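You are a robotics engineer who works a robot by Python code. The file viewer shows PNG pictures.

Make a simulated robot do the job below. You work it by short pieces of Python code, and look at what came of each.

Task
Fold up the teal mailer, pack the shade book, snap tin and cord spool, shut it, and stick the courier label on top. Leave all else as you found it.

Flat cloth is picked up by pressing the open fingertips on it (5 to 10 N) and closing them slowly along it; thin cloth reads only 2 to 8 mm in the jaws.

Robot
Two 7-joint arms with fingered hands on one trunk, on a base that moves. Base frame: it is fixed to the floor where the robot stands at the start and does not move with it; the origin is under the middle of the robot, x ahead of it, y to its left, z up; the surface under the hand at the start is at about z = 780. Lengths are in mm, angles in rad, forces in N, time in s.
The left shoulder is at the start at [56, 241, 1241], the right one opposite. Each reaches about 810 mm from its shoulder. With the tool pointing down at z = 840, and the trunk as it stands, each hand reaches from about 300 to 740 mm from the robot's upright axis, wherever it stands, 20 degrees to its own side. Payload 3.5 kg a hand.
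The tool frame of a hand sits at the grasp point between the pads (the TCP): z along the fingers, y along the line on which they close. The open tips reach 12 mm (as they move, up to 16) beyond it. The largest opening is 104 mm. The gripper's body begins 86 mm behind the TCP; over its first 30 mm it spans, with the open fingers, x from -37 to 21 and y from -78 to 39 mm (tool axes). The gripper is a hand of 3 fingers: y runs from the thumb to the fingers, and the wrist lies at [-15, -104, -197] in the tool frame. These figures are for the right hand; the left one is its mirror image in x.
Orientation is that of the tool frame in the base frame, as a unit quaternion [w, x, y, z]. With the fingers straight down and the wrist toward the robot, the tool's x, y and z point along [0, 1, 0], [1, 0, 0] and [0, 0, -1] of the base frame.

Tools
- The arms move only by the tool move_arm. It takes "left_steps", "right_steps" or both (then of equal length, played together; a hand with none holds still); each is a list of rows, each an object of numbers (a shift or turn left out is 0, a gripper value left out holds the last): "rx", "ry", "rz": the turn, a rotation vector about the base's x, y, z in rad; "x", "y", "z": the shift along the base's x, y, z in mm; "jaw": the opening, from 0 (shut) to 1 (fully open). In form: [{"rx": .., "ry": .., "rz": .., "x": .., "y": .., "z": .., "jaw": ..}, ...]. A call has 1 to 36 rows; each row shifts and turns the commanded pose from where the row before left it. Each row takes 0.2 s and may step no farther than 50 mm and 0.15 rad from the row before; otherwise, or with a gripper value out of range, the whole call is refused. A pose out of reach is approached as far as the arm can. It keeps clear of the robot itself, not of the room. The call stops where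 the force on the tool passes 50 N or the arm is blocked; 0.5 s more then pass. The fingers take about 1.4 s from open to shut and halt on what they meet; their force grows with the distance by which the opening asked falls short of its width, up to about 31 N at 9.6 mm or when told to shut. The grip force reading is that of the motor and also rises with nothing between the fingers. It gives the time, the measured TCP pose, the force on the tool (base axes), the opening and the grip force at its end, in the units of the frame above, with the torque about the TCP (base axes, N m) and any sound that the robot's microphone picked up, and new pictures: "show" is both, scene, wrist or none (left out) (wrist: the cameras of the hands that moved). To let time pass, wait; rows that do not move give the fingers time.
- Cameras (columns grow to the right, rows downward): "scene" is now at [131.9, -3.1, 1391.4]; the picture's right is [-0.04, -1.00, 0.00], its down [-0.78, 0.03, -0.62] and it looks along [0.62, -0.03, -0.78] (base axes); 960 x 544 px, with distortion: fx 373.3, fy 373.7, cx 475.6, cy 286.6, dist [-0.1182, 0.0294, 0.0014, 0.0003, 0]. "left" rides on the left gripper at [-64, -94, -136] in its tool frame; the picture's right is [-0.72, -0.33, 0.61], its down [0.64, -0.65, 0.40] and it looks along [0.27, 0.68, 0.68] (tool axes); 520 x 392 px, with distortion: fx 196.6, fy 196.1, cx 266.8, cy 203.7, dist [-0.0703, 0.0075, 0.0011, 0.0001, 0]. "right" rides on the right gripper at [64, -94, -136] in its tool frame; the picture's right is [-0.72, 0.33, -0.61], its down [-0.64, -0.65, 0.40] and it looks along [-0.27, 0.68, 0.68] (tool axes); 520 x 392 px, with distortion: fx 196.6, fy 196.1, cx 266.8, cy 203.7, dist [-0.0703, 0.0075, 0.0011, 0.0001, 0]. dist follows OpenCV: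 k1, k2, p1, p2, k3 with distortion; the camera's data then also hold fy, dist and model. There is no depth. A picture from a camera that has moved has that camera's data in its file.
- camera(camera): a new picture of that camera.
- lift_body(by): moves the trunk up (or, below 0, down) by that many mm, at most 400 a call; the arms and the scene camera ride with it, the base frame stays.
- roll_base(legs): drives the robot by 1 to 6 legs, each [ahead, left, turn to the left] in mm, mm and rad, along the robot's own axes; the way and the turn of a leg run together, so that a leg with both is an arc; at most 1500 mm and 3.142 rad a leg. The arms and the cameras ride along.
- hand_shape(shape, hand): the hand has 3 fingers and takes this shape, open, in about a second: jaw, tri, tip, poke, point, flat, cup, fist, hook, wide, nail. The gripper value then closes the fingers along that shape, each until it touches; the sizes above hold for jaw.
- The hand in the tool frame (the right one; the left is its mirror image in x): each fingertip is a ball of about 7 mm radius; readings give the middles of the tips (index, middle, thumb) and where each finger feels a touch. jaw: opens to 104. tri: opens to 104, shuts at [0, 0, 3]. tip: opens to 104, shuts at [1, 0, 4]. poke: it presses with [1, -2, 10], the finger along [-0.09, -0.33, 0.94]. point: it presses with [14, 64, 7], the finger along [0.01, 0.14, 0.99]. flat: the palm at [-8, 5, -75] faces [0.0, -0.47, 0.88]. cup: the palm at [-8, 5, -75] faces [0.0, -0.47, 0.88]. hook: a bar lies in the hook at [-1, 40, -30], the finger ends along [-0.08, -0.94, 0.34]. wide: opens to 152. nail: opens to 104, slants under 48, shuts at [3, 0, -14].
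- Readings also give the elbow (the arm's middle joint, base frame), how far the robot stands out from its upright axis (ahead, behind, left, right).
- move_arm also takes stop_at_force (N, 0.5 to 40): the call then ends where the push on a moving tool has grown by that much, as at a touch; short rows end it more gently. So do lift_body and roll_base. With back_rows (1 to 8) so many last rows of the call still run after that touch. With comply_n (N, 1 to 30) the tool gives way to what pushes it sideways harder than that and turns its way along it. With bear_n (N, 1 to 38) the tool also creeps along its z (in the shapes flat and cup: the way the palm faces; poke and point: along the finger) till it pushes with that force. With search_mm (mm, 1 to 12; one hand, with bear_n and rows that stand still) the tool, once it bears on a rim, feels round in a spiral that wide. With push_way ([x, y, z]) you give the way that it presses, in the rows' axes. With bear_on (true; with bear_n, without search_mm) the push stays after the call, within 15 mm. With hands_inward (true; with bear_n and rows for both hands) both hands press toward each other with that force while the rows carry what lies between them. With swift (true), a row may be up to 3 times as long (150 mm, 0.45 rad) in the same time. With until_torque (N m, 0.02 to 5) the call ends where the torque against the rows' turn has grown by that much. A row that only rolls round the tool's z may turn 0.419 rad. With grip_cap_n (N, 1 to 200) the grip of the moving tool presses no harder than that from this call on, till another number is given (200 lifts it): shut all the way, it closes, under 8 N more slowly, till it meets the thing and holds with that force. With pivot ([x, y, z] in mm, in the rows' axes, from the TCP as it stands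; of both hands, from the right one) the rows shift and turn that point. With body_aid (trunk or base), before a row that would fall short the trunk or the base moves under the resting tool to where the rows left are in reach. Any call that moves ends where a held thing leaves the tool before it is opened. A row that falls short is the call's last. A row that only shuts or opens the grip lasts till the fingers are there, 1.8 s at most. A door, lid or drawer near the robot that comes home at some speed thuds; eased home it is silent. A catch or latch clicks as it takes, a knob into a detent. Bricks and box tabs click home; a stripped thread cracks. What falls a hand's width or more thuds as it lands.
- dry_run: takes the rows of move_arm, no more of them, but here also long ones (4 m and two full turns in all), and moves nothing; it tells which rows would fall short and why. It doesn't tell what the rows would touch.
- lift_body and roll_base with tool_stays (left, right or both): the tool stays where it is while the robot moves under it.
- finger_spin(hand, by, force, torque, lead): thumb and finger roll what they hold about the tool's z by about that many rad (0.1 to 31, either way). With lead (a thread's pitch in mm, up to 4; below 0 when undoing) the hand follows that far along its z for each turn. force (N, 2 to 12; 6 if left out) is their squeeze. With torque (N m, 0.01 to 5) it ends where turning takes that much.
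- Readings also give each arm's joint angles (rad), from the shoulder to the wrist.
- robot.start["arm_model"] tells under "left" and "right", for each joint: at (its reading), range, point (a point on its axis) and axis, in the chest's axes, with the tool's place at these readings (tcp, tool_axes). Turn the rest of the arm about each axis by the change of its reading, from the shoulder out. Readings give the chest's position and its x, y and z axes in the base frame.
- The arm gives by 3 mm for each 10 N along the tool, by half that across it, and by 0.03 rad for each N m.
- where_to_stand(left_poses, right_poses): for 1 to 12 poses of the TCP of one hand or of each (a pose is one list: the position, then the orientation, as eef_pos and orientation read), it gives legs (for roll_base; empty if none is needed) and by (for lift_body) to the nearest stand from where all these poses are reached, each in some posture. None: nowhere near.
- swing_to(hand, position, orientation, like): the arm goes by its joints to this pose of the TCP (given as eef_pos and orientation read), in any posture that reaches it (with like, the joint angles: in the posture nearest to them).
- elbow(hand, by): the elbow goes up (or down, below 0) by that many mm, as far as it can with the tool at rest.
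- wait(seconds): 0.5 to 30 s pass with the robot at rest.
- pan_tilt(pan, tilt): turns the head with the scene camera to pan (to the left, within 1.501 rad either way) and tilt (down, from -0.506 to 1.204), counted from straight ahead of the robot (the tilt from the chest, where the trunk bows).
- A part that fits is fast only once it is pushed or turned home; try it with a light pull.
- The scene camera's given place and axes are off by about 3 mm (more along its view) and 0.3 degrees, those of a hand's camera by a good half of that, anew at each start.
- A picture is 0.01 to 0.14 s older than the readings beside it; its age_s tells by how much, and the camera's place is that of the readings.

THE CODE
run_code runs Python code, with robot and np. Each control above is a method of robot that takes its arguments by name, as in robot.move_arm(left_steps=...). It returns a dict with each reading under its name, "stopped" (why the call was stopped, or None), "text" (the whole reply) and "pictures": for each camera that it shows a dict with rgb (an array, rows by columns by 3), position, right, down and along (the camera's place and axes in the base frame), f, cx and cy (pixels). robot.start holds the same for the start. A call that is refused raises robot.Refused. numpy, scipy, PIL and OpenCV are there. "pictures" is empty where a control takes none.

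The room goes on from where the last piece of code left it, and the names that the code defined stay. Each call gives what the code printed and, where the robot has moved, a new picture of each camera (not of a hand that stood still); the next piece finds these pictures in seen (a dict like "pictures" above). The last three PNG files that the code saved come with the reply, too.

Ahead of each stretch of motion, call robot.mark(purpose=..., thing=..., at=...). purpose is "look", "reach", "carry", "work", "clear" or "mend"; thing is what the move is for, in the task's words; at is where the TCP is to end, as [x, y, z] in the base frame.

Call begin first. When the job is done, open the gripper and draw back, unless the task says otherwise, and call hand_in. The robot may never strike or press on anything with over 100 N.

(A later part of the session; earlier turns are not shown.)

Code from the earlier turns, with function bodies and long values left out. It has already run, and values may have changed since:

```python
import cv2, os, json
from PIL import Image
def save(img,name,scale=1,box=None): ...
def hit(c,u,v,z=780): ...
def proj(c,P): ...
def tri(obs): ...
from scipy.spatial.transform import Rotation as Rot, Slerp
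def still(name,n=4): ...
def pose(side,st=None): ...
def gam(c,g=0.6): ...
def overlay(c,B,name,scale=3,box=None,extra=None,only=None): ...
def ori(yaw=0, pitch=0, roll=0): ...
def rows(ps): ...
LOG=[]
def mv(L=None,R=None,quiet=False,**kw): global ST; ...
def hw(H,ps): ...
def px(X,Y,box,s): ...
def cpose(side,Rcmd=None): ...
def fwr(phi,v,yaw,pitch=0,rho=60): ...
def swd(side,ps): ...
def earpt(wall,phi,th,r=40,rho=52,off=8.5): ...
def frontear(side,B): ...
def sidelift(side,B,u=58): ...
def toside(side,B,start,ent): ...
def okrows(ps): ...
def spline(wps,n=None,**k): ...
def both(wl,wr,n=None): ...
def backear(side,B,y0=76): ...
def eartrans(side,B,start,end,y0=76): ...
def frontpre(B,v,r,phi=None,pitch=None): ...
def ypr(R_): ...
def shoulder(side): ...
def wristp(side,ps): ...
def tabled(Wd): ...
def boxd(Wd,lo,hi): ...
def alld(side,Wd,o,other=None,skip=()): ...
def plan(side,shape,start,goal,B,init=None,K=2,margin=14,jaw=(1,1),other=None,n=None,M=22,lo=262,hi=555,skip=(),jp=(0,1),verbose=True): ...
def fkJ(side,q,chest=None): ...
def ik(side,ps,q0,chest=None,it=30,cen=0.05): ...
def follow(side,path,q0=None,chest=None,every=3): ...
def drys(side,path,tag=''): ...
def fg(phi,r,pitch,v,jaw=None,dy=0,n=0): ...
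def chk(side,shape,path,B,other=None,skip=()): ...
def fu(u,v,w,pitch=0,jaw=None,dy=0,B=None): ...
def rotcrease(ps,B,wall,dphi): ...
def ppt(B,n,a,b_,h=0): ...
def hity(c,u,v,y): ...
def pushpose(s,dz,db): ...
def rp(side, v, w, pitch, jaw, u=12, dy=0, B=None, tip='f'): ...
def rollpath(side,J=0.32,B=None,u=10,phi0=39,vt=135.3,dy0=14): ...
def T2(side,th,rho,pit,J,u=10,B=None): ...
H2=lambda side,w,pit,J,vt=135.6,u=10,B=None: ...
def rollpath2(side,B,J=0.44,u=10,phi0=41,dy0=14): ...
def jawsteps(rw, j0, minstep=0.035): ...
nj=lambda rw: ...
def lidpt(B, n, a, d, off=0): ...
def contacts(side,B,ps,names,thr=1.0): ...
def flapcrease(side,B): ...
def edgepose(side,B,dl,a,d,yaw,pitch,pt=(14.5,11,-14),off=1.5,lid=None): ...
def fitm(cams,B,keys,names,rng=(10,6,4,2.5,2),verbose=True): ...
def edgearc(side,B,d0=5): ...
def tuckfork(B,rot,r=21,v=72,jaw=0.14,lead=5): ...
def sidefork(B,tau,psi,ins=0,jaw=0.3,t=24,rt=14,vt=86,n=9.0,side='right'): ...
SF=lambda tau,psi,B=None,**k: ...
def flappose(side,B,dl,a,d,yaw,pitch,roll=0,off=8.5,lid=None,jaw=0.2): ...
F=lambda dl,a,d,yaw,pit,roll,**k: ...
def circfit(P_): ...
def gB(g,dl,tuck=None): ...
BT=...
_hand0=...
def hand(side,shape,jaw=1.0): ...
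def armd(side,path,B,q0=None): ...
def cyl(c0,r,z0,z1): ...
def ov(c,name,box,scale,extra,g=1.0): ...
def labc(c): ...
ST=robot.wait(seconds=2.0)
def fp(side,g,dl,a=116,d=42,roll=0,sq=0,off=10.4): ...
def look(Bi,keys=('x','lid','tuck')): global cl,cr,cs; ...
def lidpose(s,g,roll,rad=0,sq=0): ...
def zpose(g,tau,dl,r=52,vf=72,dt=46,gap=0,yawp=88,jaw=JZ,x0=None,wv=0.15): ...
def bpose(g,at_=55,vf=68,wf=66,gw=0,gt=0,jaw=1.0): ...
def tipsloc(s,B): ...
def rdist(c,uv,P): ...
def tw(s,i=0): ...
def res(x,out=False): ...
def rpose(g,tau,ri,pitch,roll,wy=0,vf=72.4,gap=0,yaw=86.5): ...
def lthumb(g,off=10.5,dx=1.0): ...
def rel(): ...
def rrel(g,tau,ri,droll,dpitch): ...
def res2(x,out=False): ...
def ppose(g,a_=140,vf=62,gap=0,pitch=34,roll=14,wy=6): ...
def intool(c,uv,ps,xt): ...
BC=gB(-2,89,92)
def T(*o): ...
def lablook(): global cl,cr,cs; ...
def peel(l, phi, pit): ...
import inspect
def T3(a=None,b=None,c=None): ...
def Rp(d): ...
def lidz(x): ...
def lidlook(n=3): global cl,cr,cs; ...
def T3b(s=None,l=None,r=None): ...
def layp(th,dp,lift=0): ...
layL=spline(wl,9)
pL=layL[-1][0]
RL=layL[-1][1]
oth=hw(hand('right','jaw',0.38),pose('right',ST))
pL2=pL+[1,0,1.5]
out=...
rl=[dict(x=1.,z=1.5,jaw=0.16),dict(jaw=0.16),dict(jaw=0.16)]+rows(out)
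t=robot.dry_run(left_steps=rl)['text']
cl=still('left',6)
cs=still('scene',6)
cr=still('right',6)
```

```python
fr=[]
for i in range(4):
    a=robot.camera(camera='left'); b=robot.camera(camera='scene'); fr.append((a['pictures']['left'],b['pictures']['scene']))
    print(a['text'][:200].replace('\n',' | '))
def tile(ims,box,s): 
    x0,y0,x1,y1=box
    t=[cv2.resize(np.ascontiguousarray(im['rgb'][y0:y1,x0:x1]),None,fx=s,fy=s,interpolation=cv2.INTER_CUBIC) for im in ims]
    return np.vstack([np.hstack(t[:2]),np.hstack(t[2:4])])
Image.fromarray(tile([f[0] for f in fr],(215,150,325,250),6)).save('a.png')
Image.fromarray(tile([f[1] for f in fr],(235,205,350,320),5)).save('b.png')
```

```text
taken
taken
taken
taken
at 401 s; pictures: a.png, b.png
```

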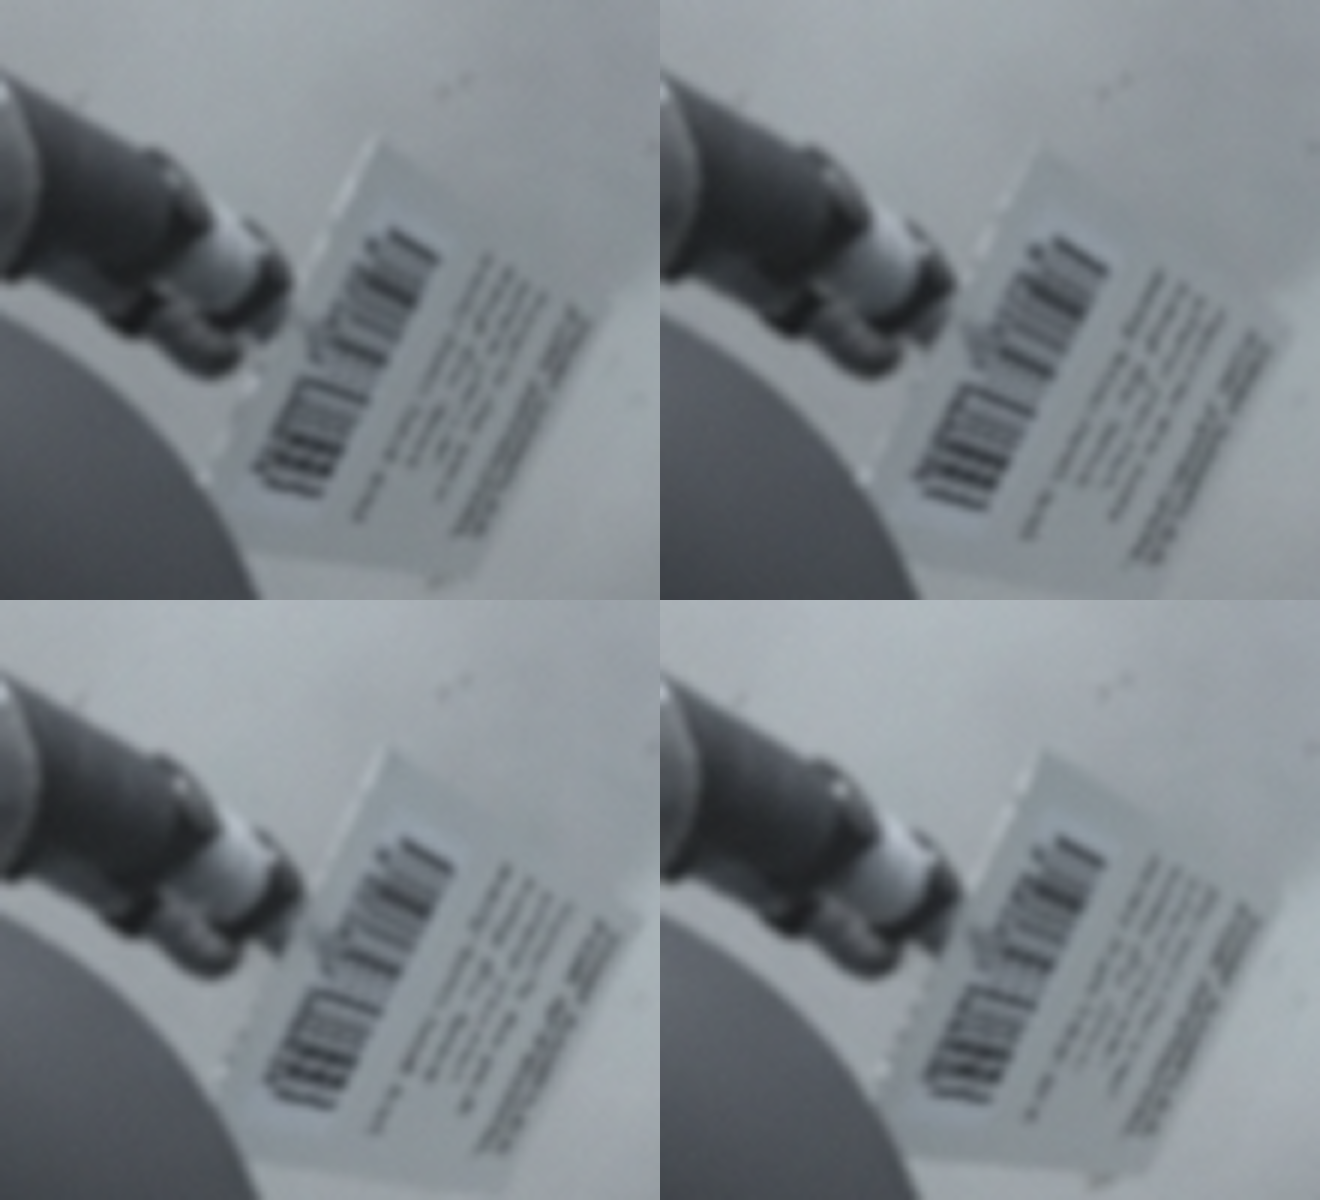

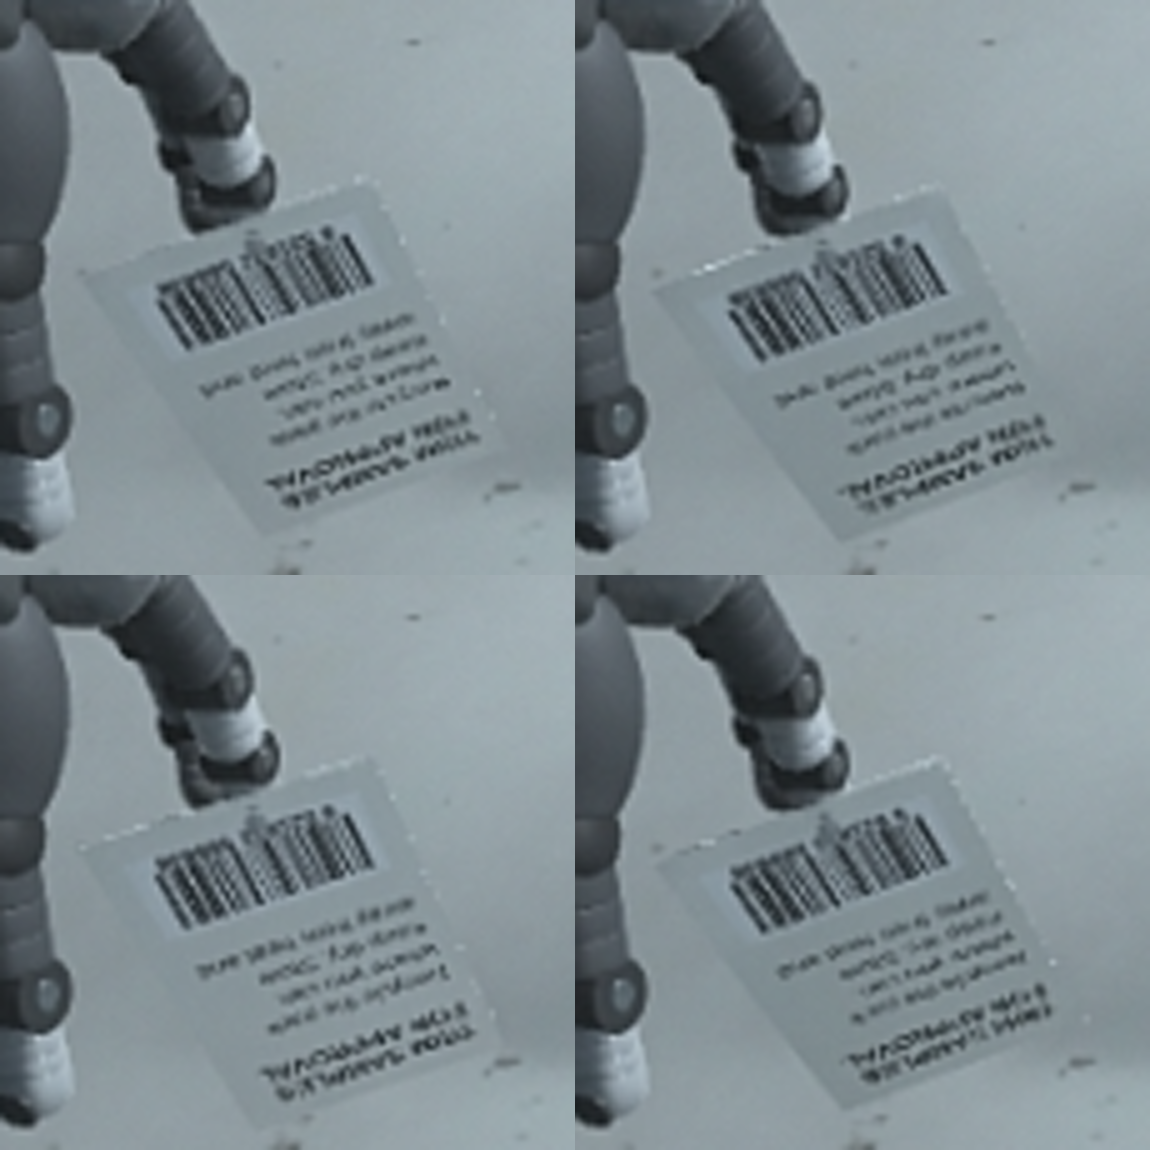

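```python
from scipy.optimize import least_squares
def fitlab(obs,x0):
    # label frame: origin top edge middle, a down along length, b to +y side
    loc_={'tL':(0,39.5),'tR':(0,-39.5),'bL':(116,39.5),'bR':(116,-39.5)}
    def pts_(x):
        R=Rot.from_rotvec(x[3:]).as_matrix(); return {k:x[:3]+R@np.array([0,v[1],-v[0]]) for k,v in loc_.items()}
    def res(x):
        P=pts_(x); return np.concatenate([np.array(proj(c,P[k])).ravel()[:2]-np.array(uv) for c,k,uv in obs])
    s=least_squares(res,x0); return s.x,pts_(s.x),np.abs(s.fun).max()
bS=(235,205,350,320); bL=(215,150,325,250)
S=[dict(tL=(83,273),tR=(365,178),bR=(512,448),bL=(268,538)),dict(tL=(655-575,290),tR=(938-575,186),bR=(1085-575,452),bL=(843-575,542)),
   dict(tL=(80,847-575),tR=(365,757-575),bR=(508,1042-575),bL=(262,1130-575)),dict(tL=(655-575,853-575),tR=(943-575,757-575),bR=(1087-575,1020-575),bL=(843-575,1108-575))]
L_=[dict(tR=(383,137),bL=(478,578)),dict(tR=(1040-660,143),bR=(1292-660,325)),dict(tR=(388,747-600),bR=(645,918-600),bL=(505,1195-600)),dict(tR=(1043-660,750-600),bL=(1143-660,1173-600))]
for i in range(4):
    obs=[(fr[i][1],k,px(*v,bS,5)) for k,v in S[i].items()]+[(fr[i][0],k,px(*v,bL,6)) for k,v in L_[i].items()]
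    x,P,e=fitlab(obs,np.array([650,65,960,0,0,0.4])); R=Rot.from_rotvec(x[3:]).as_matrix()
    print(np.round(x[:3],1),'normal',np.round(-R[:,0],2),'width',np.round(R[:,1],2),'down',np.round(-R[:,2],2),'bottom',np.round((P['bL']+P['bR'])/2),round(e,1))
pm,Rm=pose('left',ST)
print('index',pm+Rm@np.array(ST['left_fingertips'][0]),'middle',pm+Rm@np.array(ST['left_fingertips'][1]),'touch',pm+Rm@np.array([-7.8,56.7,5.2]))
# box
c=fr[0][1]
save(c,'a.png',5,(350,275,600,445))
print(BT if not isinstance(BT,dict) else {k:v for k,v in BT.items()}); print(BC if not isinstance(BC,dict) else {k:v for k,v in BC.items()})
```

```text
[640.5  69.7 957.4] normal [-0.9 -0.4  0. ] width [-0.4  0.9 -0. ] down [-0.  -0.1 -1. ] bottom [640.  64. 842.] 2.2
[637.9  69.9 956.9] normal [-0.9 -0.4  0. ] width [-0.4  0.9 -0. ] down [-0. -0. -1.] bottom [637.  65. 841.] 2.0
[638.6  69.5 958.2] normal [-0.9 -0.4  0.1] width [-0.4  0.9 -0. ] down [-0.1 -0.1 -1. ] bottom [633.  62. 843.] 2.7
[639.6  70.4 956.5] normal [-0.9 -0.4  0. ] width [-0.4  0.9 -0.1] down [ 0.  -0.1 -1. ] bottom [642.  64. 841.] 2.0
index [657.2  65.4 949.6] middle [656.5  82.1 947.8] touch [653.2  63.8 947.5]
{'x': 524.6, 'y': -180.5, 'z': 782.6, 'yaw': 181.0, 'back': np.float64(89.02775853566155), 'lid': 4.3, 'front': 87, 'fearP': 90, 'bearP': 90, 'outP': 90, 'fearM': 90, 'bearM': 90, 'outM': 90, 'topP': 90, 'innP': 90, 'topM': 90, 'innM': 90, 'dustP': 56, 'tuck': 35, 'dustM': 57, 'tilt': [0, 0, 0]}
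{'x': 524.6, 'y': -180.5, 'z': 782.6, 'yaw': 181.0, 'back': np.float64(89.02775853566155), 'lid': np.float64(92.97224146433845), 'front': 87, 'fearP': 90, 'bearP': 90, 'outP': 90, 'fearM': 90, 'bearM': 90, 'outM': 90, 'topP': 90, 'innP': 90, 'topM': 90, 'innM': 90, 'dustP': 89, 'tuck': 92, 'dustM': 89, 'tilt': [0, 0, 0]}
at 401 s; pictures: a.png
```

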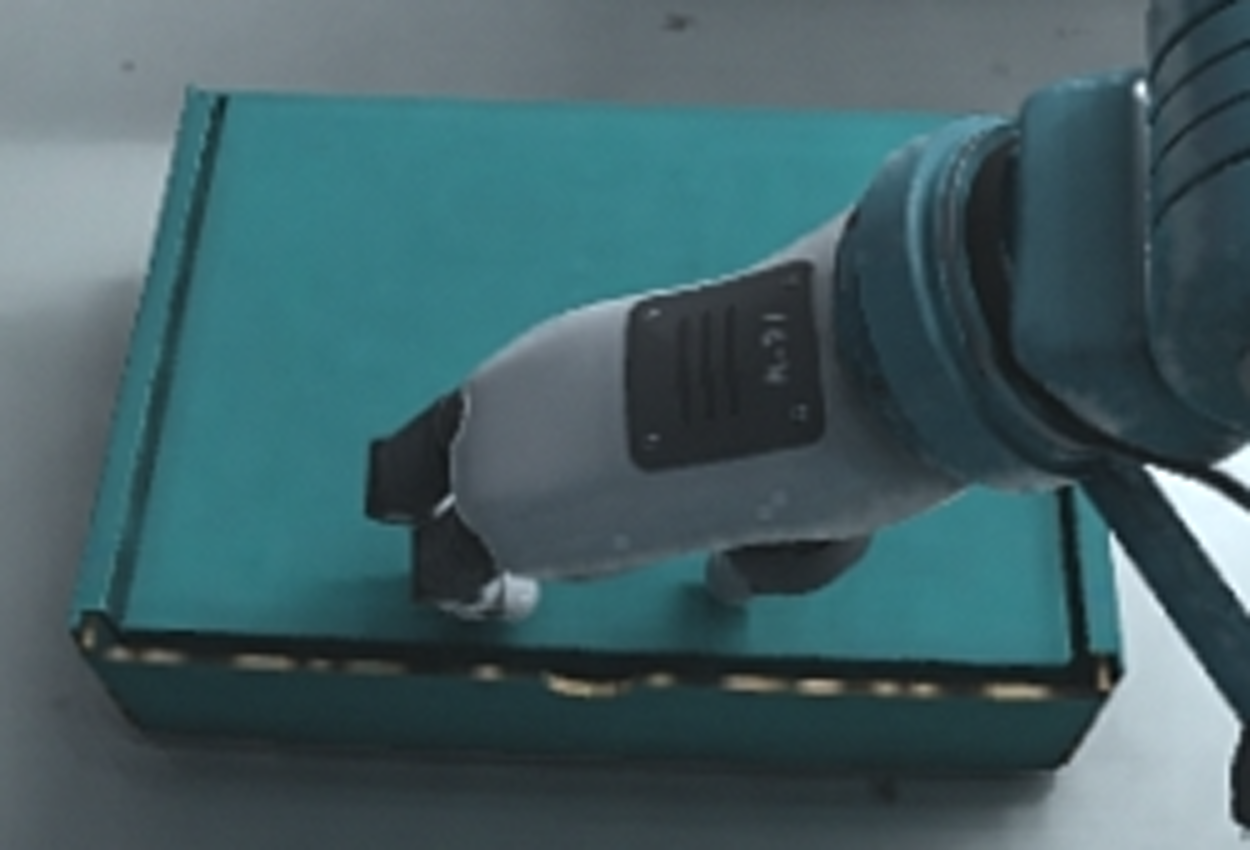

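```python
bb=(350,275,600,445)
fl=hit(c,*px(122,622,bb,5),855); frr=hit(c,*px(1068,662,bb,5),855); bl=hit(c,*px(228,97,bb,5),861.5); br_=hit(c,*px(950,117,bb,5),861.5)
print(fl,frr,bl,br_)
d=fl-frr; print(np.degrees(np.arctan2(-d[0],d[1])), np.linalg.norm(d), (fl+frr)/2+(bl-fl)/2, np.linalg.norm(bl-fl))
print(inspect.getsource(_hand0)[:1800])
```

```text
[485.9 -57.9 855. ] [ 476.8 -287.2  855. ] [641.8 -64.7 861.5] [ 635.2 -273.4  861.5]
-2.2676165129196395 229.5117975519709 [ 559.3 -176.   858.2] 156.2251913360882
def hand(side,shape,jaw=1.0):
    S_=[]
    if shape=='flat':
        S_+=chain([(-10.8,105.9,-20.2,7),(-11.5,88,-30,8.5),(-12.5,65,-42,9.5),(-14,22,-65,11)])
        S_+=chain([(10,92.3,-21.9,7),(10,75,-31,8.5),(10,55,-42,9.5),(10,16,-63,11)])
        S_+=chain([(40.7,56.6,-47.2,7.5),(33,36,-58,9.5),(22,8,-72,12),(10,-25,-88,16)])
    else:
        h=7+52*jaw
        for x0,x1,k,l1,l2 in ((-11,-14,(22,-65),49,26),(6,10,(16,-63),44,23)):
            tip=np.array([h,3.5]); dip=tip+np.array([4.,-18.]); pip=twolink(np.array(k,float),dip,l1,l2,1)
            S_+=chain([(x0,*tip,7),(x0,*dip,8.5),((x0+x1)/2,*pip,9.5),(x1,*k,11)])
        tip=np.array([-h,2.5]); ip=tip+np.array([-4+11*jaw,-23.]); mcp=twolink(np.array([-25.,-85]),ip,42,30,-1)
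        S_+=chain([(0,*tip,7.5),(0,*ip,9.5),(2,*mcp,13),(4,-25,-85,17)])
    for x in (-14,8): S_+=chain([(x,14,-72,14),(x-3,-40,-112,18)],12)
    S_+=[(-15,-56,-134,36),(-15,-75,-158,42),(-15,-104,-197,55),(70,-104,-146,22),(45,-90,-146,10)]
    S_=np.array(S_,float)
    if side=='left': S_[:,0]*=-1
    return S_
at 401 s; pictures: none, as the robot has not moved
```

```python
BC=dict(BC,x=556.5,y=-175.8,yaw=177.7); BT=dict(BT,x=556.5,y=-175.8,yaw=177.7)
LC=np.array([559.3,-176.]); ya=np.radians(-2.3); ug=np.array([np.cos(ya),np.sin(ya),0]); wg=np.array([-np.sin(ya),np.cos(ya),0])
def lidz(x): return 855+(x-481.4)*0.041
pL,RL0=cpose('left'); It=np.array([-7.8,56.7,5.2])   # spot where the label clings, tool frame
def RLt(tilt,tw=0): return Rot.from_rotvec(wg*np.radians(tilt)).as_matrix()@Rot.from_euler('z',-26.3+tw,degrees=True).as_matrix()@RL0
def LP(I,tilt,tw=0): R=RLt(tilt,tw); return (np.array(I,float)-R@It,R,1.0)
I0=pL+RL0@It; print(I0)
Rm_=Slerp([0,1],Rot.from_matrix(np.array([RL0,RLt(35)])))(0.35).as_matrix()
goL=spline([(pL,RL0,1.0),(np.array([630.,0.,984.])-Rm_@It,Rm_,1.0),LP([556,-176,982],35)],12)
pR,RR=cpose('right'); print(pR)
RW=ori(86,25,-4)
goR=spline([(pR,RR,0.38),(pR+[2,-6,22],RR,0.35),(np.array([515.,-290.,905.]),RW,0.08)],7); goR+= [goR[-1]]*5
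def hd(a,b):
    A=hw(hand('right','jaw',b[2]),b); Bh=hw(hand('left','jaw',a[2]),a)
    return round((np.linalg.norm(A[:,None,:3]-Bh[None,:,:3],axis=2)-A[:,3][:,None]-Bh[:,3][None]).min())
print([hd(a,b) for a,b in zip(goL,goR)]); print([np.round(p[0]+p[1]@It).tolist() for p in goL])
chk('left','jaw',goL,BC); chk('right','jaw',goR,BC); q=follow('left',goL); qr=follow('right',goR); armd('right',goR,BC)
# look ahead: laying, pressing, twisting
Eg=np.r_[LC,0]-58*ug; Eg[2]=lidz(Eg[0]); Hg=Eg+78*ug; Hg[2]=lidz(Hg[0])
Ig=Hg+28*(np.cos(np.radians(68))*ug+np.array([0,0,np.sin(np.radians(68))])); print(Eg,Hg,Ig)
PR=(np.array([533.,-176.,lidz(533)+14]),RW,0.08)
for tw in (0,-20,-40,-60,-75,20,40):
    a=LP(Ig,22,tw); Bh=hw(hand('left','jaw',1),a); print(tw,hd(a,PR),'low',round((Bh[:,2]-Bh[:,3]-lidz(Bh[:,0])).min(),1),swd('left',a),np.round(ik('left',a,q,None)[0],2))
chk('right','jaw',[PR],BC); armd('right',[PR],BC,q0=qr)
print(robot.dry_run(left_steps=rows([p[:2] for p in goL]),right_steps=rows(goR))['text'][:300])
```

```text
[650.5  63.  947.6]
[ 496.7 -181.2  865.6]
[200, 197, 200, 209, 215, 215, 218, 209, 184, 157, 129, 99, 84]
[[650.0, 63.0, 948.0], [648.0, 56.0, 954.0], [644.0, 40.0, 967.0], [638.0, 23.0, 978.0], [632.0, 5.0, 984.0], [625.0, -15.0, 984.0], [616.0, -36.0, 985.0], [607.0, -58.0, 985.0], [597.0, -82.0, 985.0], [587.0, -107.0, 984.0], [575.0, -134.0, 983.0], [563.0, -162.0, 983.0], [556.0, -176.0, 982.0]]
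outM:140/307 outM:138/313 outM:135/325 outM:133/338 outM:129/349 outM:122/359 outM:117/368 outM:114/377 topM:113/387 lid:114/397 lid:113/407 lid:112/419 lid:111/425
lid:-3/289 lid:12/285 lid:23/280 lid:27/277 lid:30/277 lid:32/281 topP:29/291 topP:28/298 topP:28/298 topP:28/298 topP:28/298 topP:28/298 topP:28/298
0 [1.9, 1.14, -1.59, 2.23, 1.29, -1.42, 1.12] err 0 elbow [ 381.  320. 1161.]
3 [1.97, 1.01, -1.54, 2.11, 1.55, -1.5, 1.01] err 0 elbow [ 411.  298. 1181.]
6 [1.99, 0.83, -1.54, 1.98, 1.74, -1.54, 0.96] err 0 elbow [ 449.  261. 1195.]
9 [1.98, 0.61, -1.54, 1.84, 1.9, -1.54, 0.93] err 0 elbow [ 486.  209. 1201.]
12 [1.95, 0.41, -1.54, 1.71, 2.01, -1.54, 0.92] err 0 elbow [ 513.  151. 1198.]
0 [0.88, 0.49, -1.01, 2.3, 0.94, -1.35, -0.2] err 0 elbow [ 422. -543.  938.]
3 [0.87, 0.63, -0.88, 2.35, 1.14, -1.24, -0.26] err 0 elbow [ 407. -584.  953.]
6 [0.64, 0.96, -0.64, 2.3, 1.61, -0.93, -0.67] err 0 elbow [ 335. -660.  982.]
9 [0.58, 1.01, -0.59, 2.27, 1.72, -0.9, -0.79] err 0 elbow [ 321. -669.  988.]
12 [0.58, 1.0, -0.58, 2.27, 1.72, -0.9, -0.79] err 0 elbow [ 321. -669.  988.]
arm [98, 106, 111, 114, 119, 129, 142, 150, 150, 150, 150, 149, 149]
[ 501.3 -173.7  855.8] [ 579.3 -176.8  859. ] [ 589.8 -177.2  885. ]
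0 35 low 15.4 395 [ 1.8  0.4 -1.7  1.9  1.6 -1.3  1. ]
-20 36 low 13.4 411 [ 1.7  0.5 -1.6  1.8  1.7 -1.3  0.5]
-40 35 low 12.1 441 [ 1.6  0.5 -1.5  1.6  1.8 -1.3  0. ]
-60 35 low 11.8 478 [ 1.6  0.4 -1.4  1.4  1.9 -1.4 -0.5]
-75 34 low 12.1 508 [ 1.6  0.3 -1.4  1.2  2.  -1.5 -0.8]
20 18 low 18.0 396 [ 1.9  0.3 -1.8  1.8  1.6 -1.4  1.4]
40 -2 low 18.8 415 [ 2.   0.2 -1.8  1.8  1.7 -1.4  1.8]
lid:-1/331
arm [91]
every row is in reach
left fingertips at the last pose, as now bent (base frame): [[556.0, -172.0, 987.0], [569.0, -160.0, 977.0], [496.0, -121.0, 1062.0]]
right fingertips at the last pose, as now bent (base frame): [[510.0, -264.0, 913.0], [527.0, -265.0, 914.0], [514.0, -313.0, 892.0]]
at 405 s; pictures: scene
```

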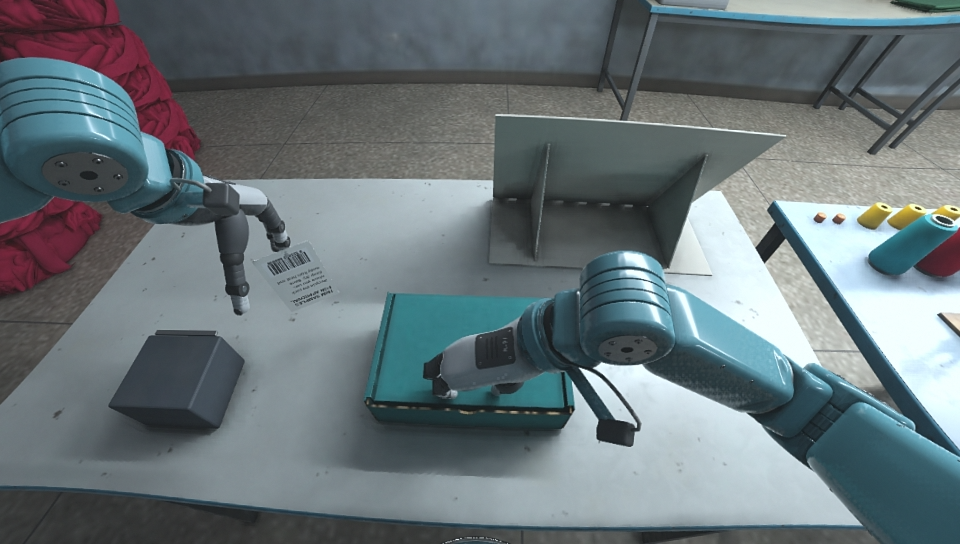

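```python
rR=jawsteps(rows(goR),0.38)
robot.mark(purpose='mend',thing='courier label',at=[float(v) for v in np.round(goL[-1][0])])
mv(L=rows([p[:2] for p in goL]),R=rR)
def lidlook(n=1):
    global cl,cs,cr
    cl=still('left',n); cs=still('scene',n); cr=still('right',n)
    c0=np.r_[LC,0]; tp=np.array([c0+a*ug+b*wg for a,b in ((-58,-39.7),(58,-39.7),(58,39.7),(-58,39.7))]); tp[:,2]=lidz(tp[:,0])
    overlay(cs,None,'a.png',4,(350,230,610,450),extra=[tp]); overlay(cl,None,'b.png',4,(190,120,450,372),extra=[tp]); overlay(cr,None,'c.png',4,(150,80,410,330),extra=[tp])
lidlook()
```

```text
t 408.5 stopped: None
left [ 532.8 -146.9 1022.5] z-axis [-0.71, 0.11, -0.69] y-axis [0.6, -0.42, -0.68] F [-0.5, -0.5, -0.4] M [0.0, 0.01, -0.02] w 95.0 g 0.1 q [1.91, 0.39, -1.48, 1.68, 1.98, -1.59, 0.92] elbow [518.0, 147.8, 1183.2]
right [ 514.9 -289.3  906.9] z-axis [0.09, 0.42, -0.91] y-axis [0.03, 0.91, 0.42] F [-0.6, 0.2, 0.2] M [0.02, -0.01, -0.01] w 9.1 g 0.1 q [0.56, 0.97, -0.54, 2.27, 1.71, -0.95, -0.77] elbow [324.9, -665.6, 976.4]
  >> left_touch: [[-8.7, 45.8, 4.8], -, -]
  >> left joints allow a turn about the tool's z of: [1.92, -1.745]
  >> right joints allow a turn about the tool's z of: [0.524, -3.316]
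at 409 s; pictures: scene, right, left, a.png, b.png, c.png
```

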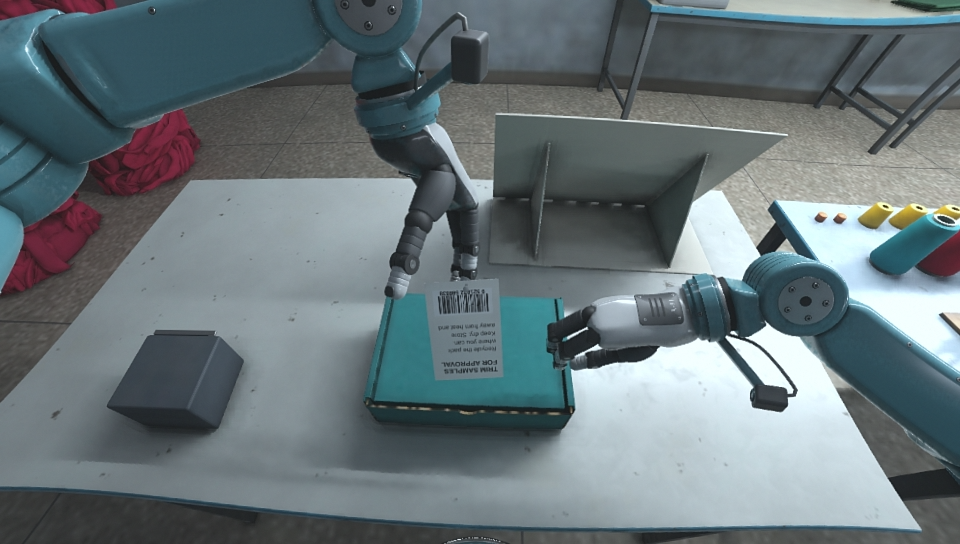

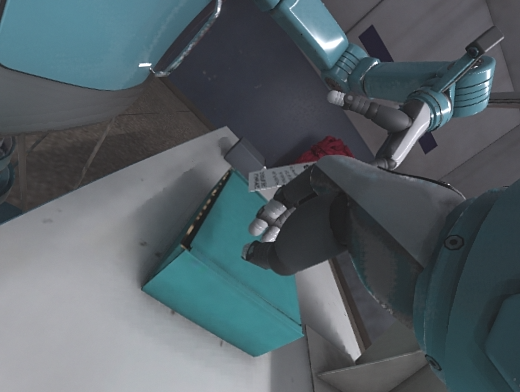

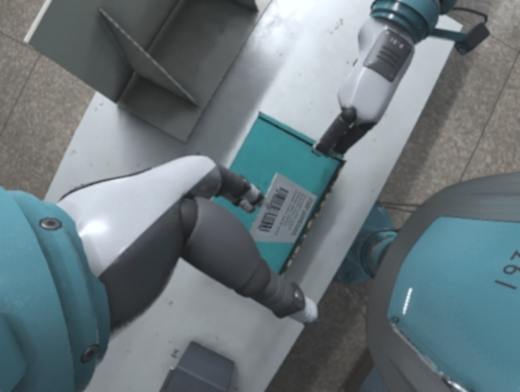

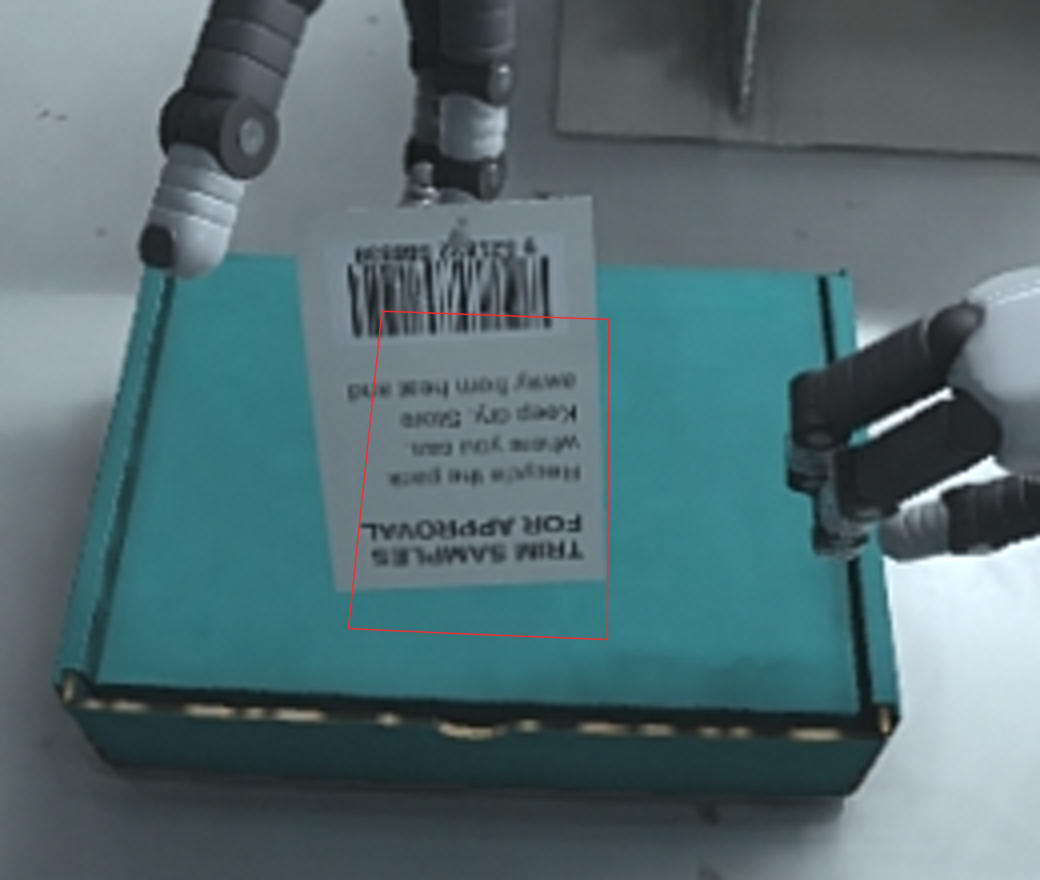

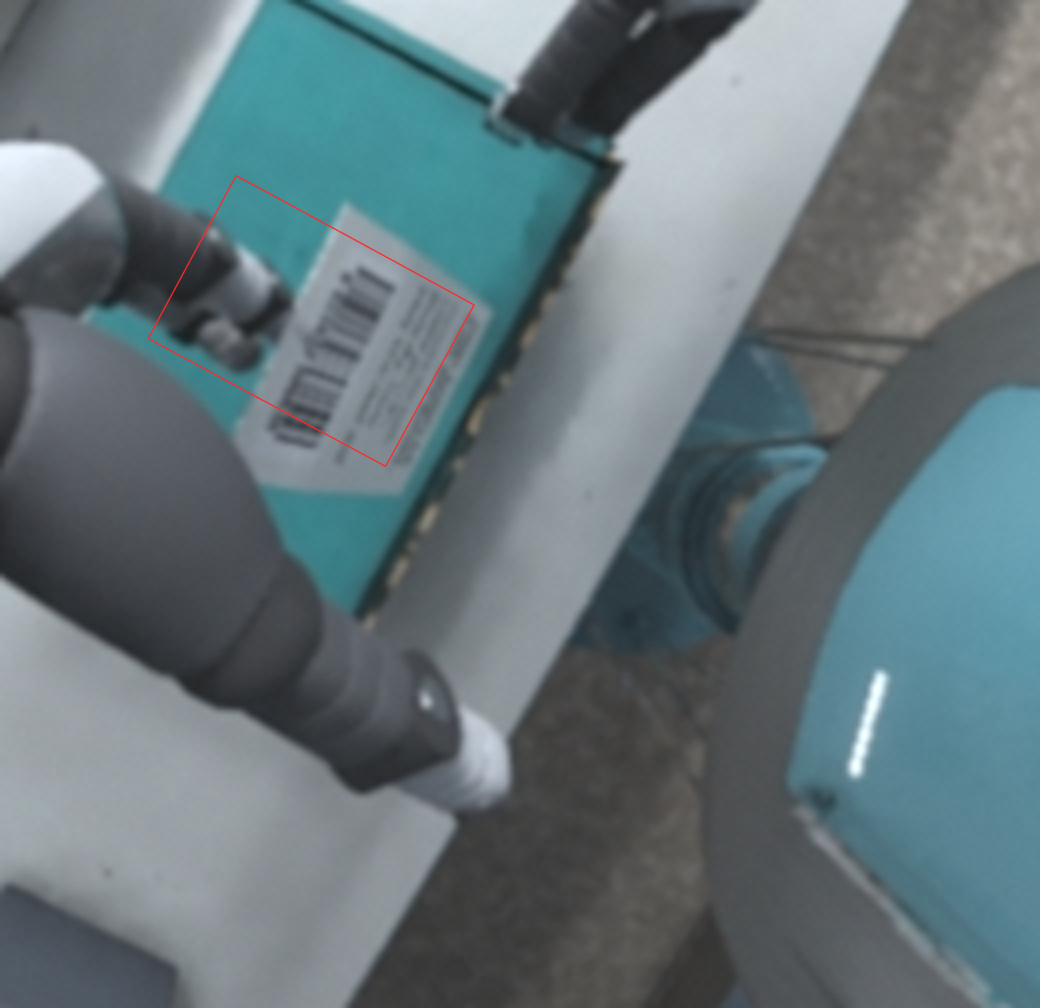

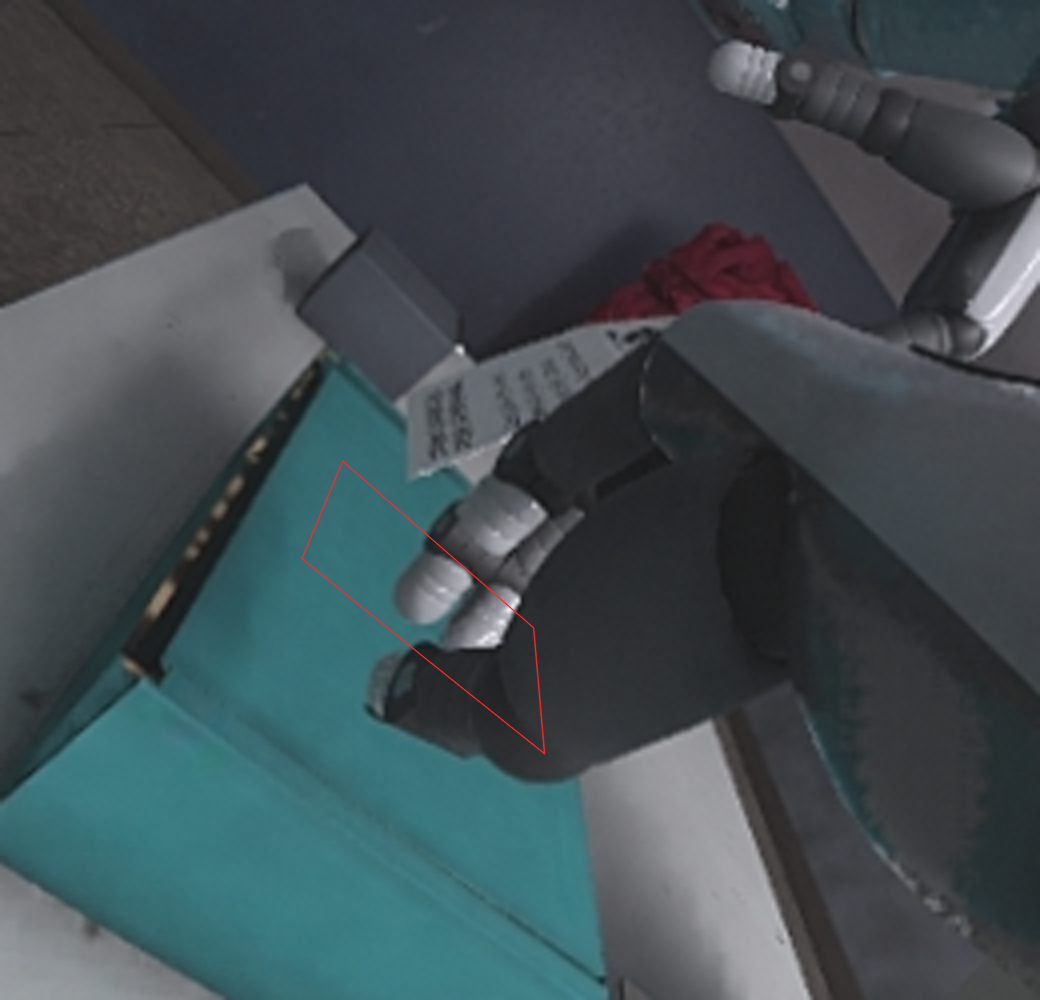

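```python
print(ST['left_fingertips'],ST['left_touch'])
def T3b(s=None,l=None,r=None):
    o=[]
    if s: o.append((cs,*px(*s,(350,230,610,450),4)))
    if l: o.append((cl,*px(*l,(190,120,450,372),4)))
    if r: o.append((cr,*px(*r,(150,80,410,330),4)))
    return tri(o)
P=dict(endR=T3b((607,581),(493,312),(407,479)),endL=T3b((336,593),(402,495),(409,393)),tabR=T3b((592,196),(346,204)),rivet=T3b((460,236),(315,345)))
for k,v in P.items(): print(k,v)
pm,Rm=pose('left',ST); print(pm+Rm@np.array(ST['left_fingertips'][0]),pm+Rm@np.array([-8.7,45.8,4.8]))
w=P['endL'][0]-P['endR'][0]; print(w,np.degrees(np.arctan2(-w[0],w[1])),np.degrees(np.arctan2(w[2],w[1])))
l=P['tabR'][0]-P['endR'][0]; print(l,np.linalg.norm(l),np.degrees(np.arctan2(l[2],l[0])))
for i in range(3):
    r_=robot.camera(camera='left'); save(r_['pictures']['left'],'abc'[i]+'.png',7,(215,150,335,260))
```

```text
[[-5.5, 51.5, 4.2], [10.4, 59.9, 4.2], [-0.4, -58.1, 1.4]] [[-8.7, 45.8, 4.8], None, None]
endR (array([ 500.1, -210.6,  899.6]), [1.4866324933682828, 2.026290573682033, 3.1059252538402156])
endL (array([ 498.3, -133.4,  896.2]), [2.187478918665414, 1.4017987864585086, 2.3635562355954787])
tabR (array([ 560.3, -205.9,  995. ]), [1.6922095596689062, 1.69220955966899])
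rivet (array([ 551.7, -171.1,  988.8]), [0.5696014127542576, 0.5696014127542858])
[ 558.6 -173.2  985.8] [ 553.5 -173.6  990. ]
[-1.8 77.2 -3.5] 1.350860553682733 -2.561533517908146
[60.1  4.7 95.4] 112.8522007760066 57.771641643143646
at 413 s; pictures: a.png, b.png, c.png
```

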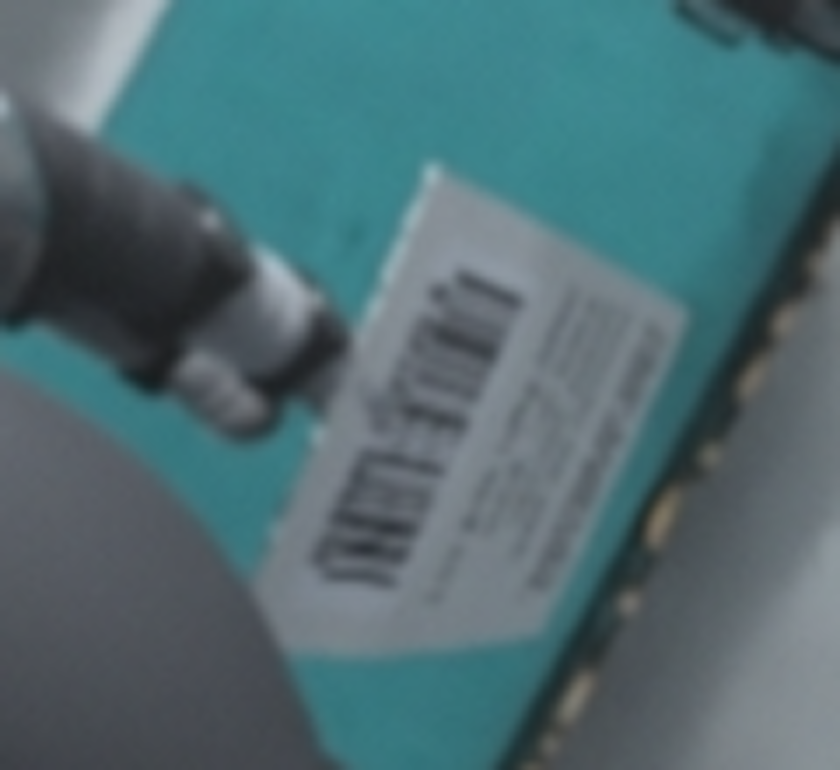

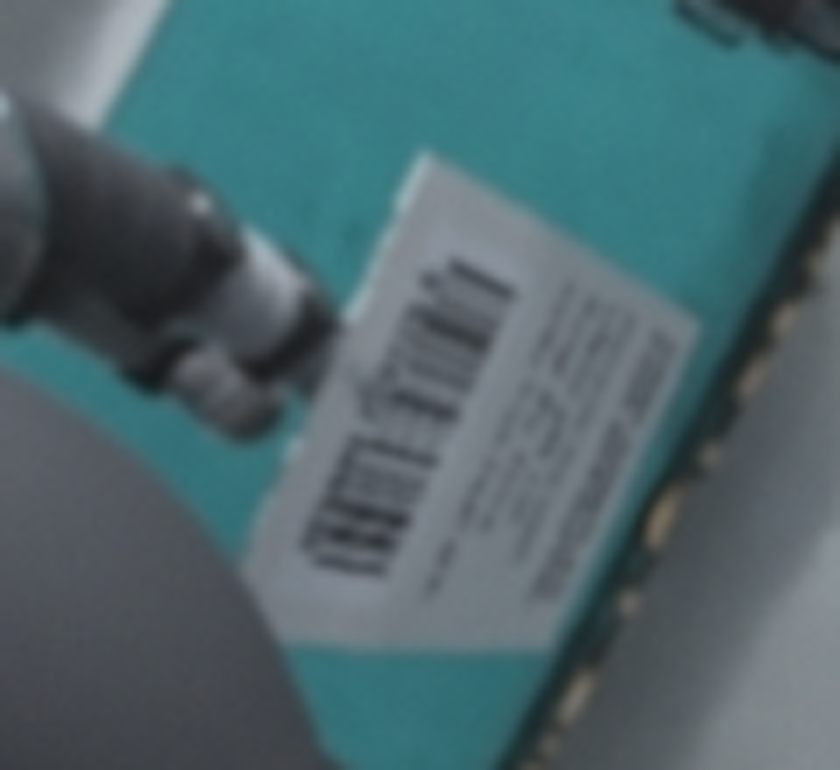

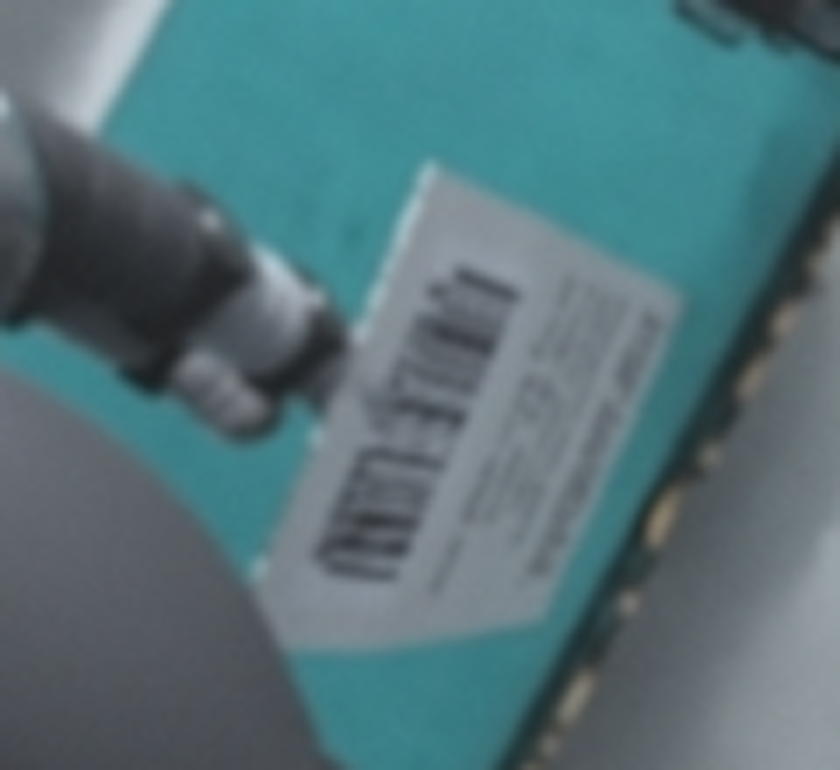

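```python
It=np.array([-8.,52.,5.])
def riv(th,ph,ex=0):
    u3=lambda a: np.cos(np.radians(a))*ug+np.array([0,0,np.sin(np.radians(a))])
    return Eg+78*u3(th)+28*u3(ph)+ex*ug
pL=goL[-1][0]
wl=[(pL,RLt(35),1.0),LP(riv(58,56,-3)+[0,0,2],35,-3.5),LP(riv(45,57,-2),33,-3.5),LP(riv(30,60,-1),30,-3.5),LP(riv(15,63,0),27,-3.5),LP(riv(2.3,66,0),24,-3.5)]
lay2=spline(wl,13)
PRh=(np.array([535.,-171.,lidz(535)+24]),RW,0.08)
inR=spline([goR[-1],(np.array([524.,-235.,900.]),RW,0.08),PRh],6); inR=[inR[0]]*7+inR
for a,b in zip(lay2,inR):
    Bh=hw(hand('left','jaw',1),a); print(np.round(a[0]+a[1]@It),np.round(b[0]),hd(a,b),round((Bh[:,2]-Bh[:,3]-lidz(Bh[:,0])).min(),1))
rl=rows([p[:2] for p in lay2]); rr=rows([p[:2] for p in inR])
t=robot.dry_run(left_steps=rl,right_steps=rr)['text']; print(t[:400]); assert t.startswith('every row')
robot.mark(purpose='mend',thing='courier label',at=[float(v) for v in np.round(lay2[-1][0])])
mv(L=rl,R=rr)
print(ST['left_fingertips'])
lidlook()
```

```text
[ 553. -174.  985.] [ 515. -290.  905.] 84 111.8
[ 553. -174.  980.] [ 515. -290.  905.] 82 106.2
[ 553. -175.  970.] [ 515. -290.  905.] 79 95.8
[ 554. -175.  960.] [ 515. -290.  905.] 76 86.2
[ 555. -176.  952.] [ 515. -290.  905.] 75 77.5
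[ 557. -176.  944.] [ 515. -290.  905.] 76 69.9
[ 566. -176.  938.] [ 515. -290.  905.] 79 63.5
[ 573. -177.  931.] [ 515. -290.  905.] 83 56.6
[ 579. -177.  923.] [ 517. -278.  905.] 77 49.1
[ 584. -177.  915.] [ 521. -253.  902.] 62 41.1
[ 588. -177.  907.] [ 525. -229.  899.] 53 32.6
[ 590. -177.  898.] [ 529. -206.  894.] 44 24.1
[ 590. -177.  889.] [ 533. -182.  886.] 34 15.6
[ 591. -177.  885.] [ 535. -171.  881.] 24 11.3
every row is in reach
left fingertips at the last pose, as now bent (base frame): [[594.0, -175.0, 886.0], [609.0, -164.0, 878.0], [523.0, -118.0, 946.0]]
right fingertips at the last pose, as now bent (base frame): [[529.0, -159.0, 882.0], [546.0, -160.0, 883.0], [535.0, -181.0, 874.0]]
t 418.7 stopped: None
left [ 564.5 -145.9  915.2] z-axis [-0.56, 0.12, -0.82] y-axis [0.69, -0.48, -0.54] F [1.1, 0.0, -0.5] M [0.01, 0.0, -0.04] w 95.7 g 0.1 q [1.76, 0.43, -1.61, 1.76, 1.65, -1.36, 0.84] elbow [517.0, 156.8, 1141.0]
right [ 535.5 -170.5  881.6] z-axis [0.08, 0.42, -0.91] y-axis [0.03, 0.91, 0.42] F [-0.1, -0.6, -0.2] M [0.04, 0.01, 0.0] w 9.1 g 0.1 q [0.74, 0.58, -0.82, 2.14, 1.28, -0.98, -0.51] elbow [388.0, -573.6, 925.1]
  >> left_touch: [[-8.4, 44.7, 6.5], -, -]
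  >> left joints allow a turn about the tool's z of: [1.92, -2.094]
  >> right joints allow a turn about the tool's z of: [1.745, -2.094]
[[-6.6, 50.0, 4.9], [10.4, 59.9, 4.2], [-0.4, -58.1, 1.4]]
at 420 s; pictures: scene, right, left, a.png, b.png, c.png
```

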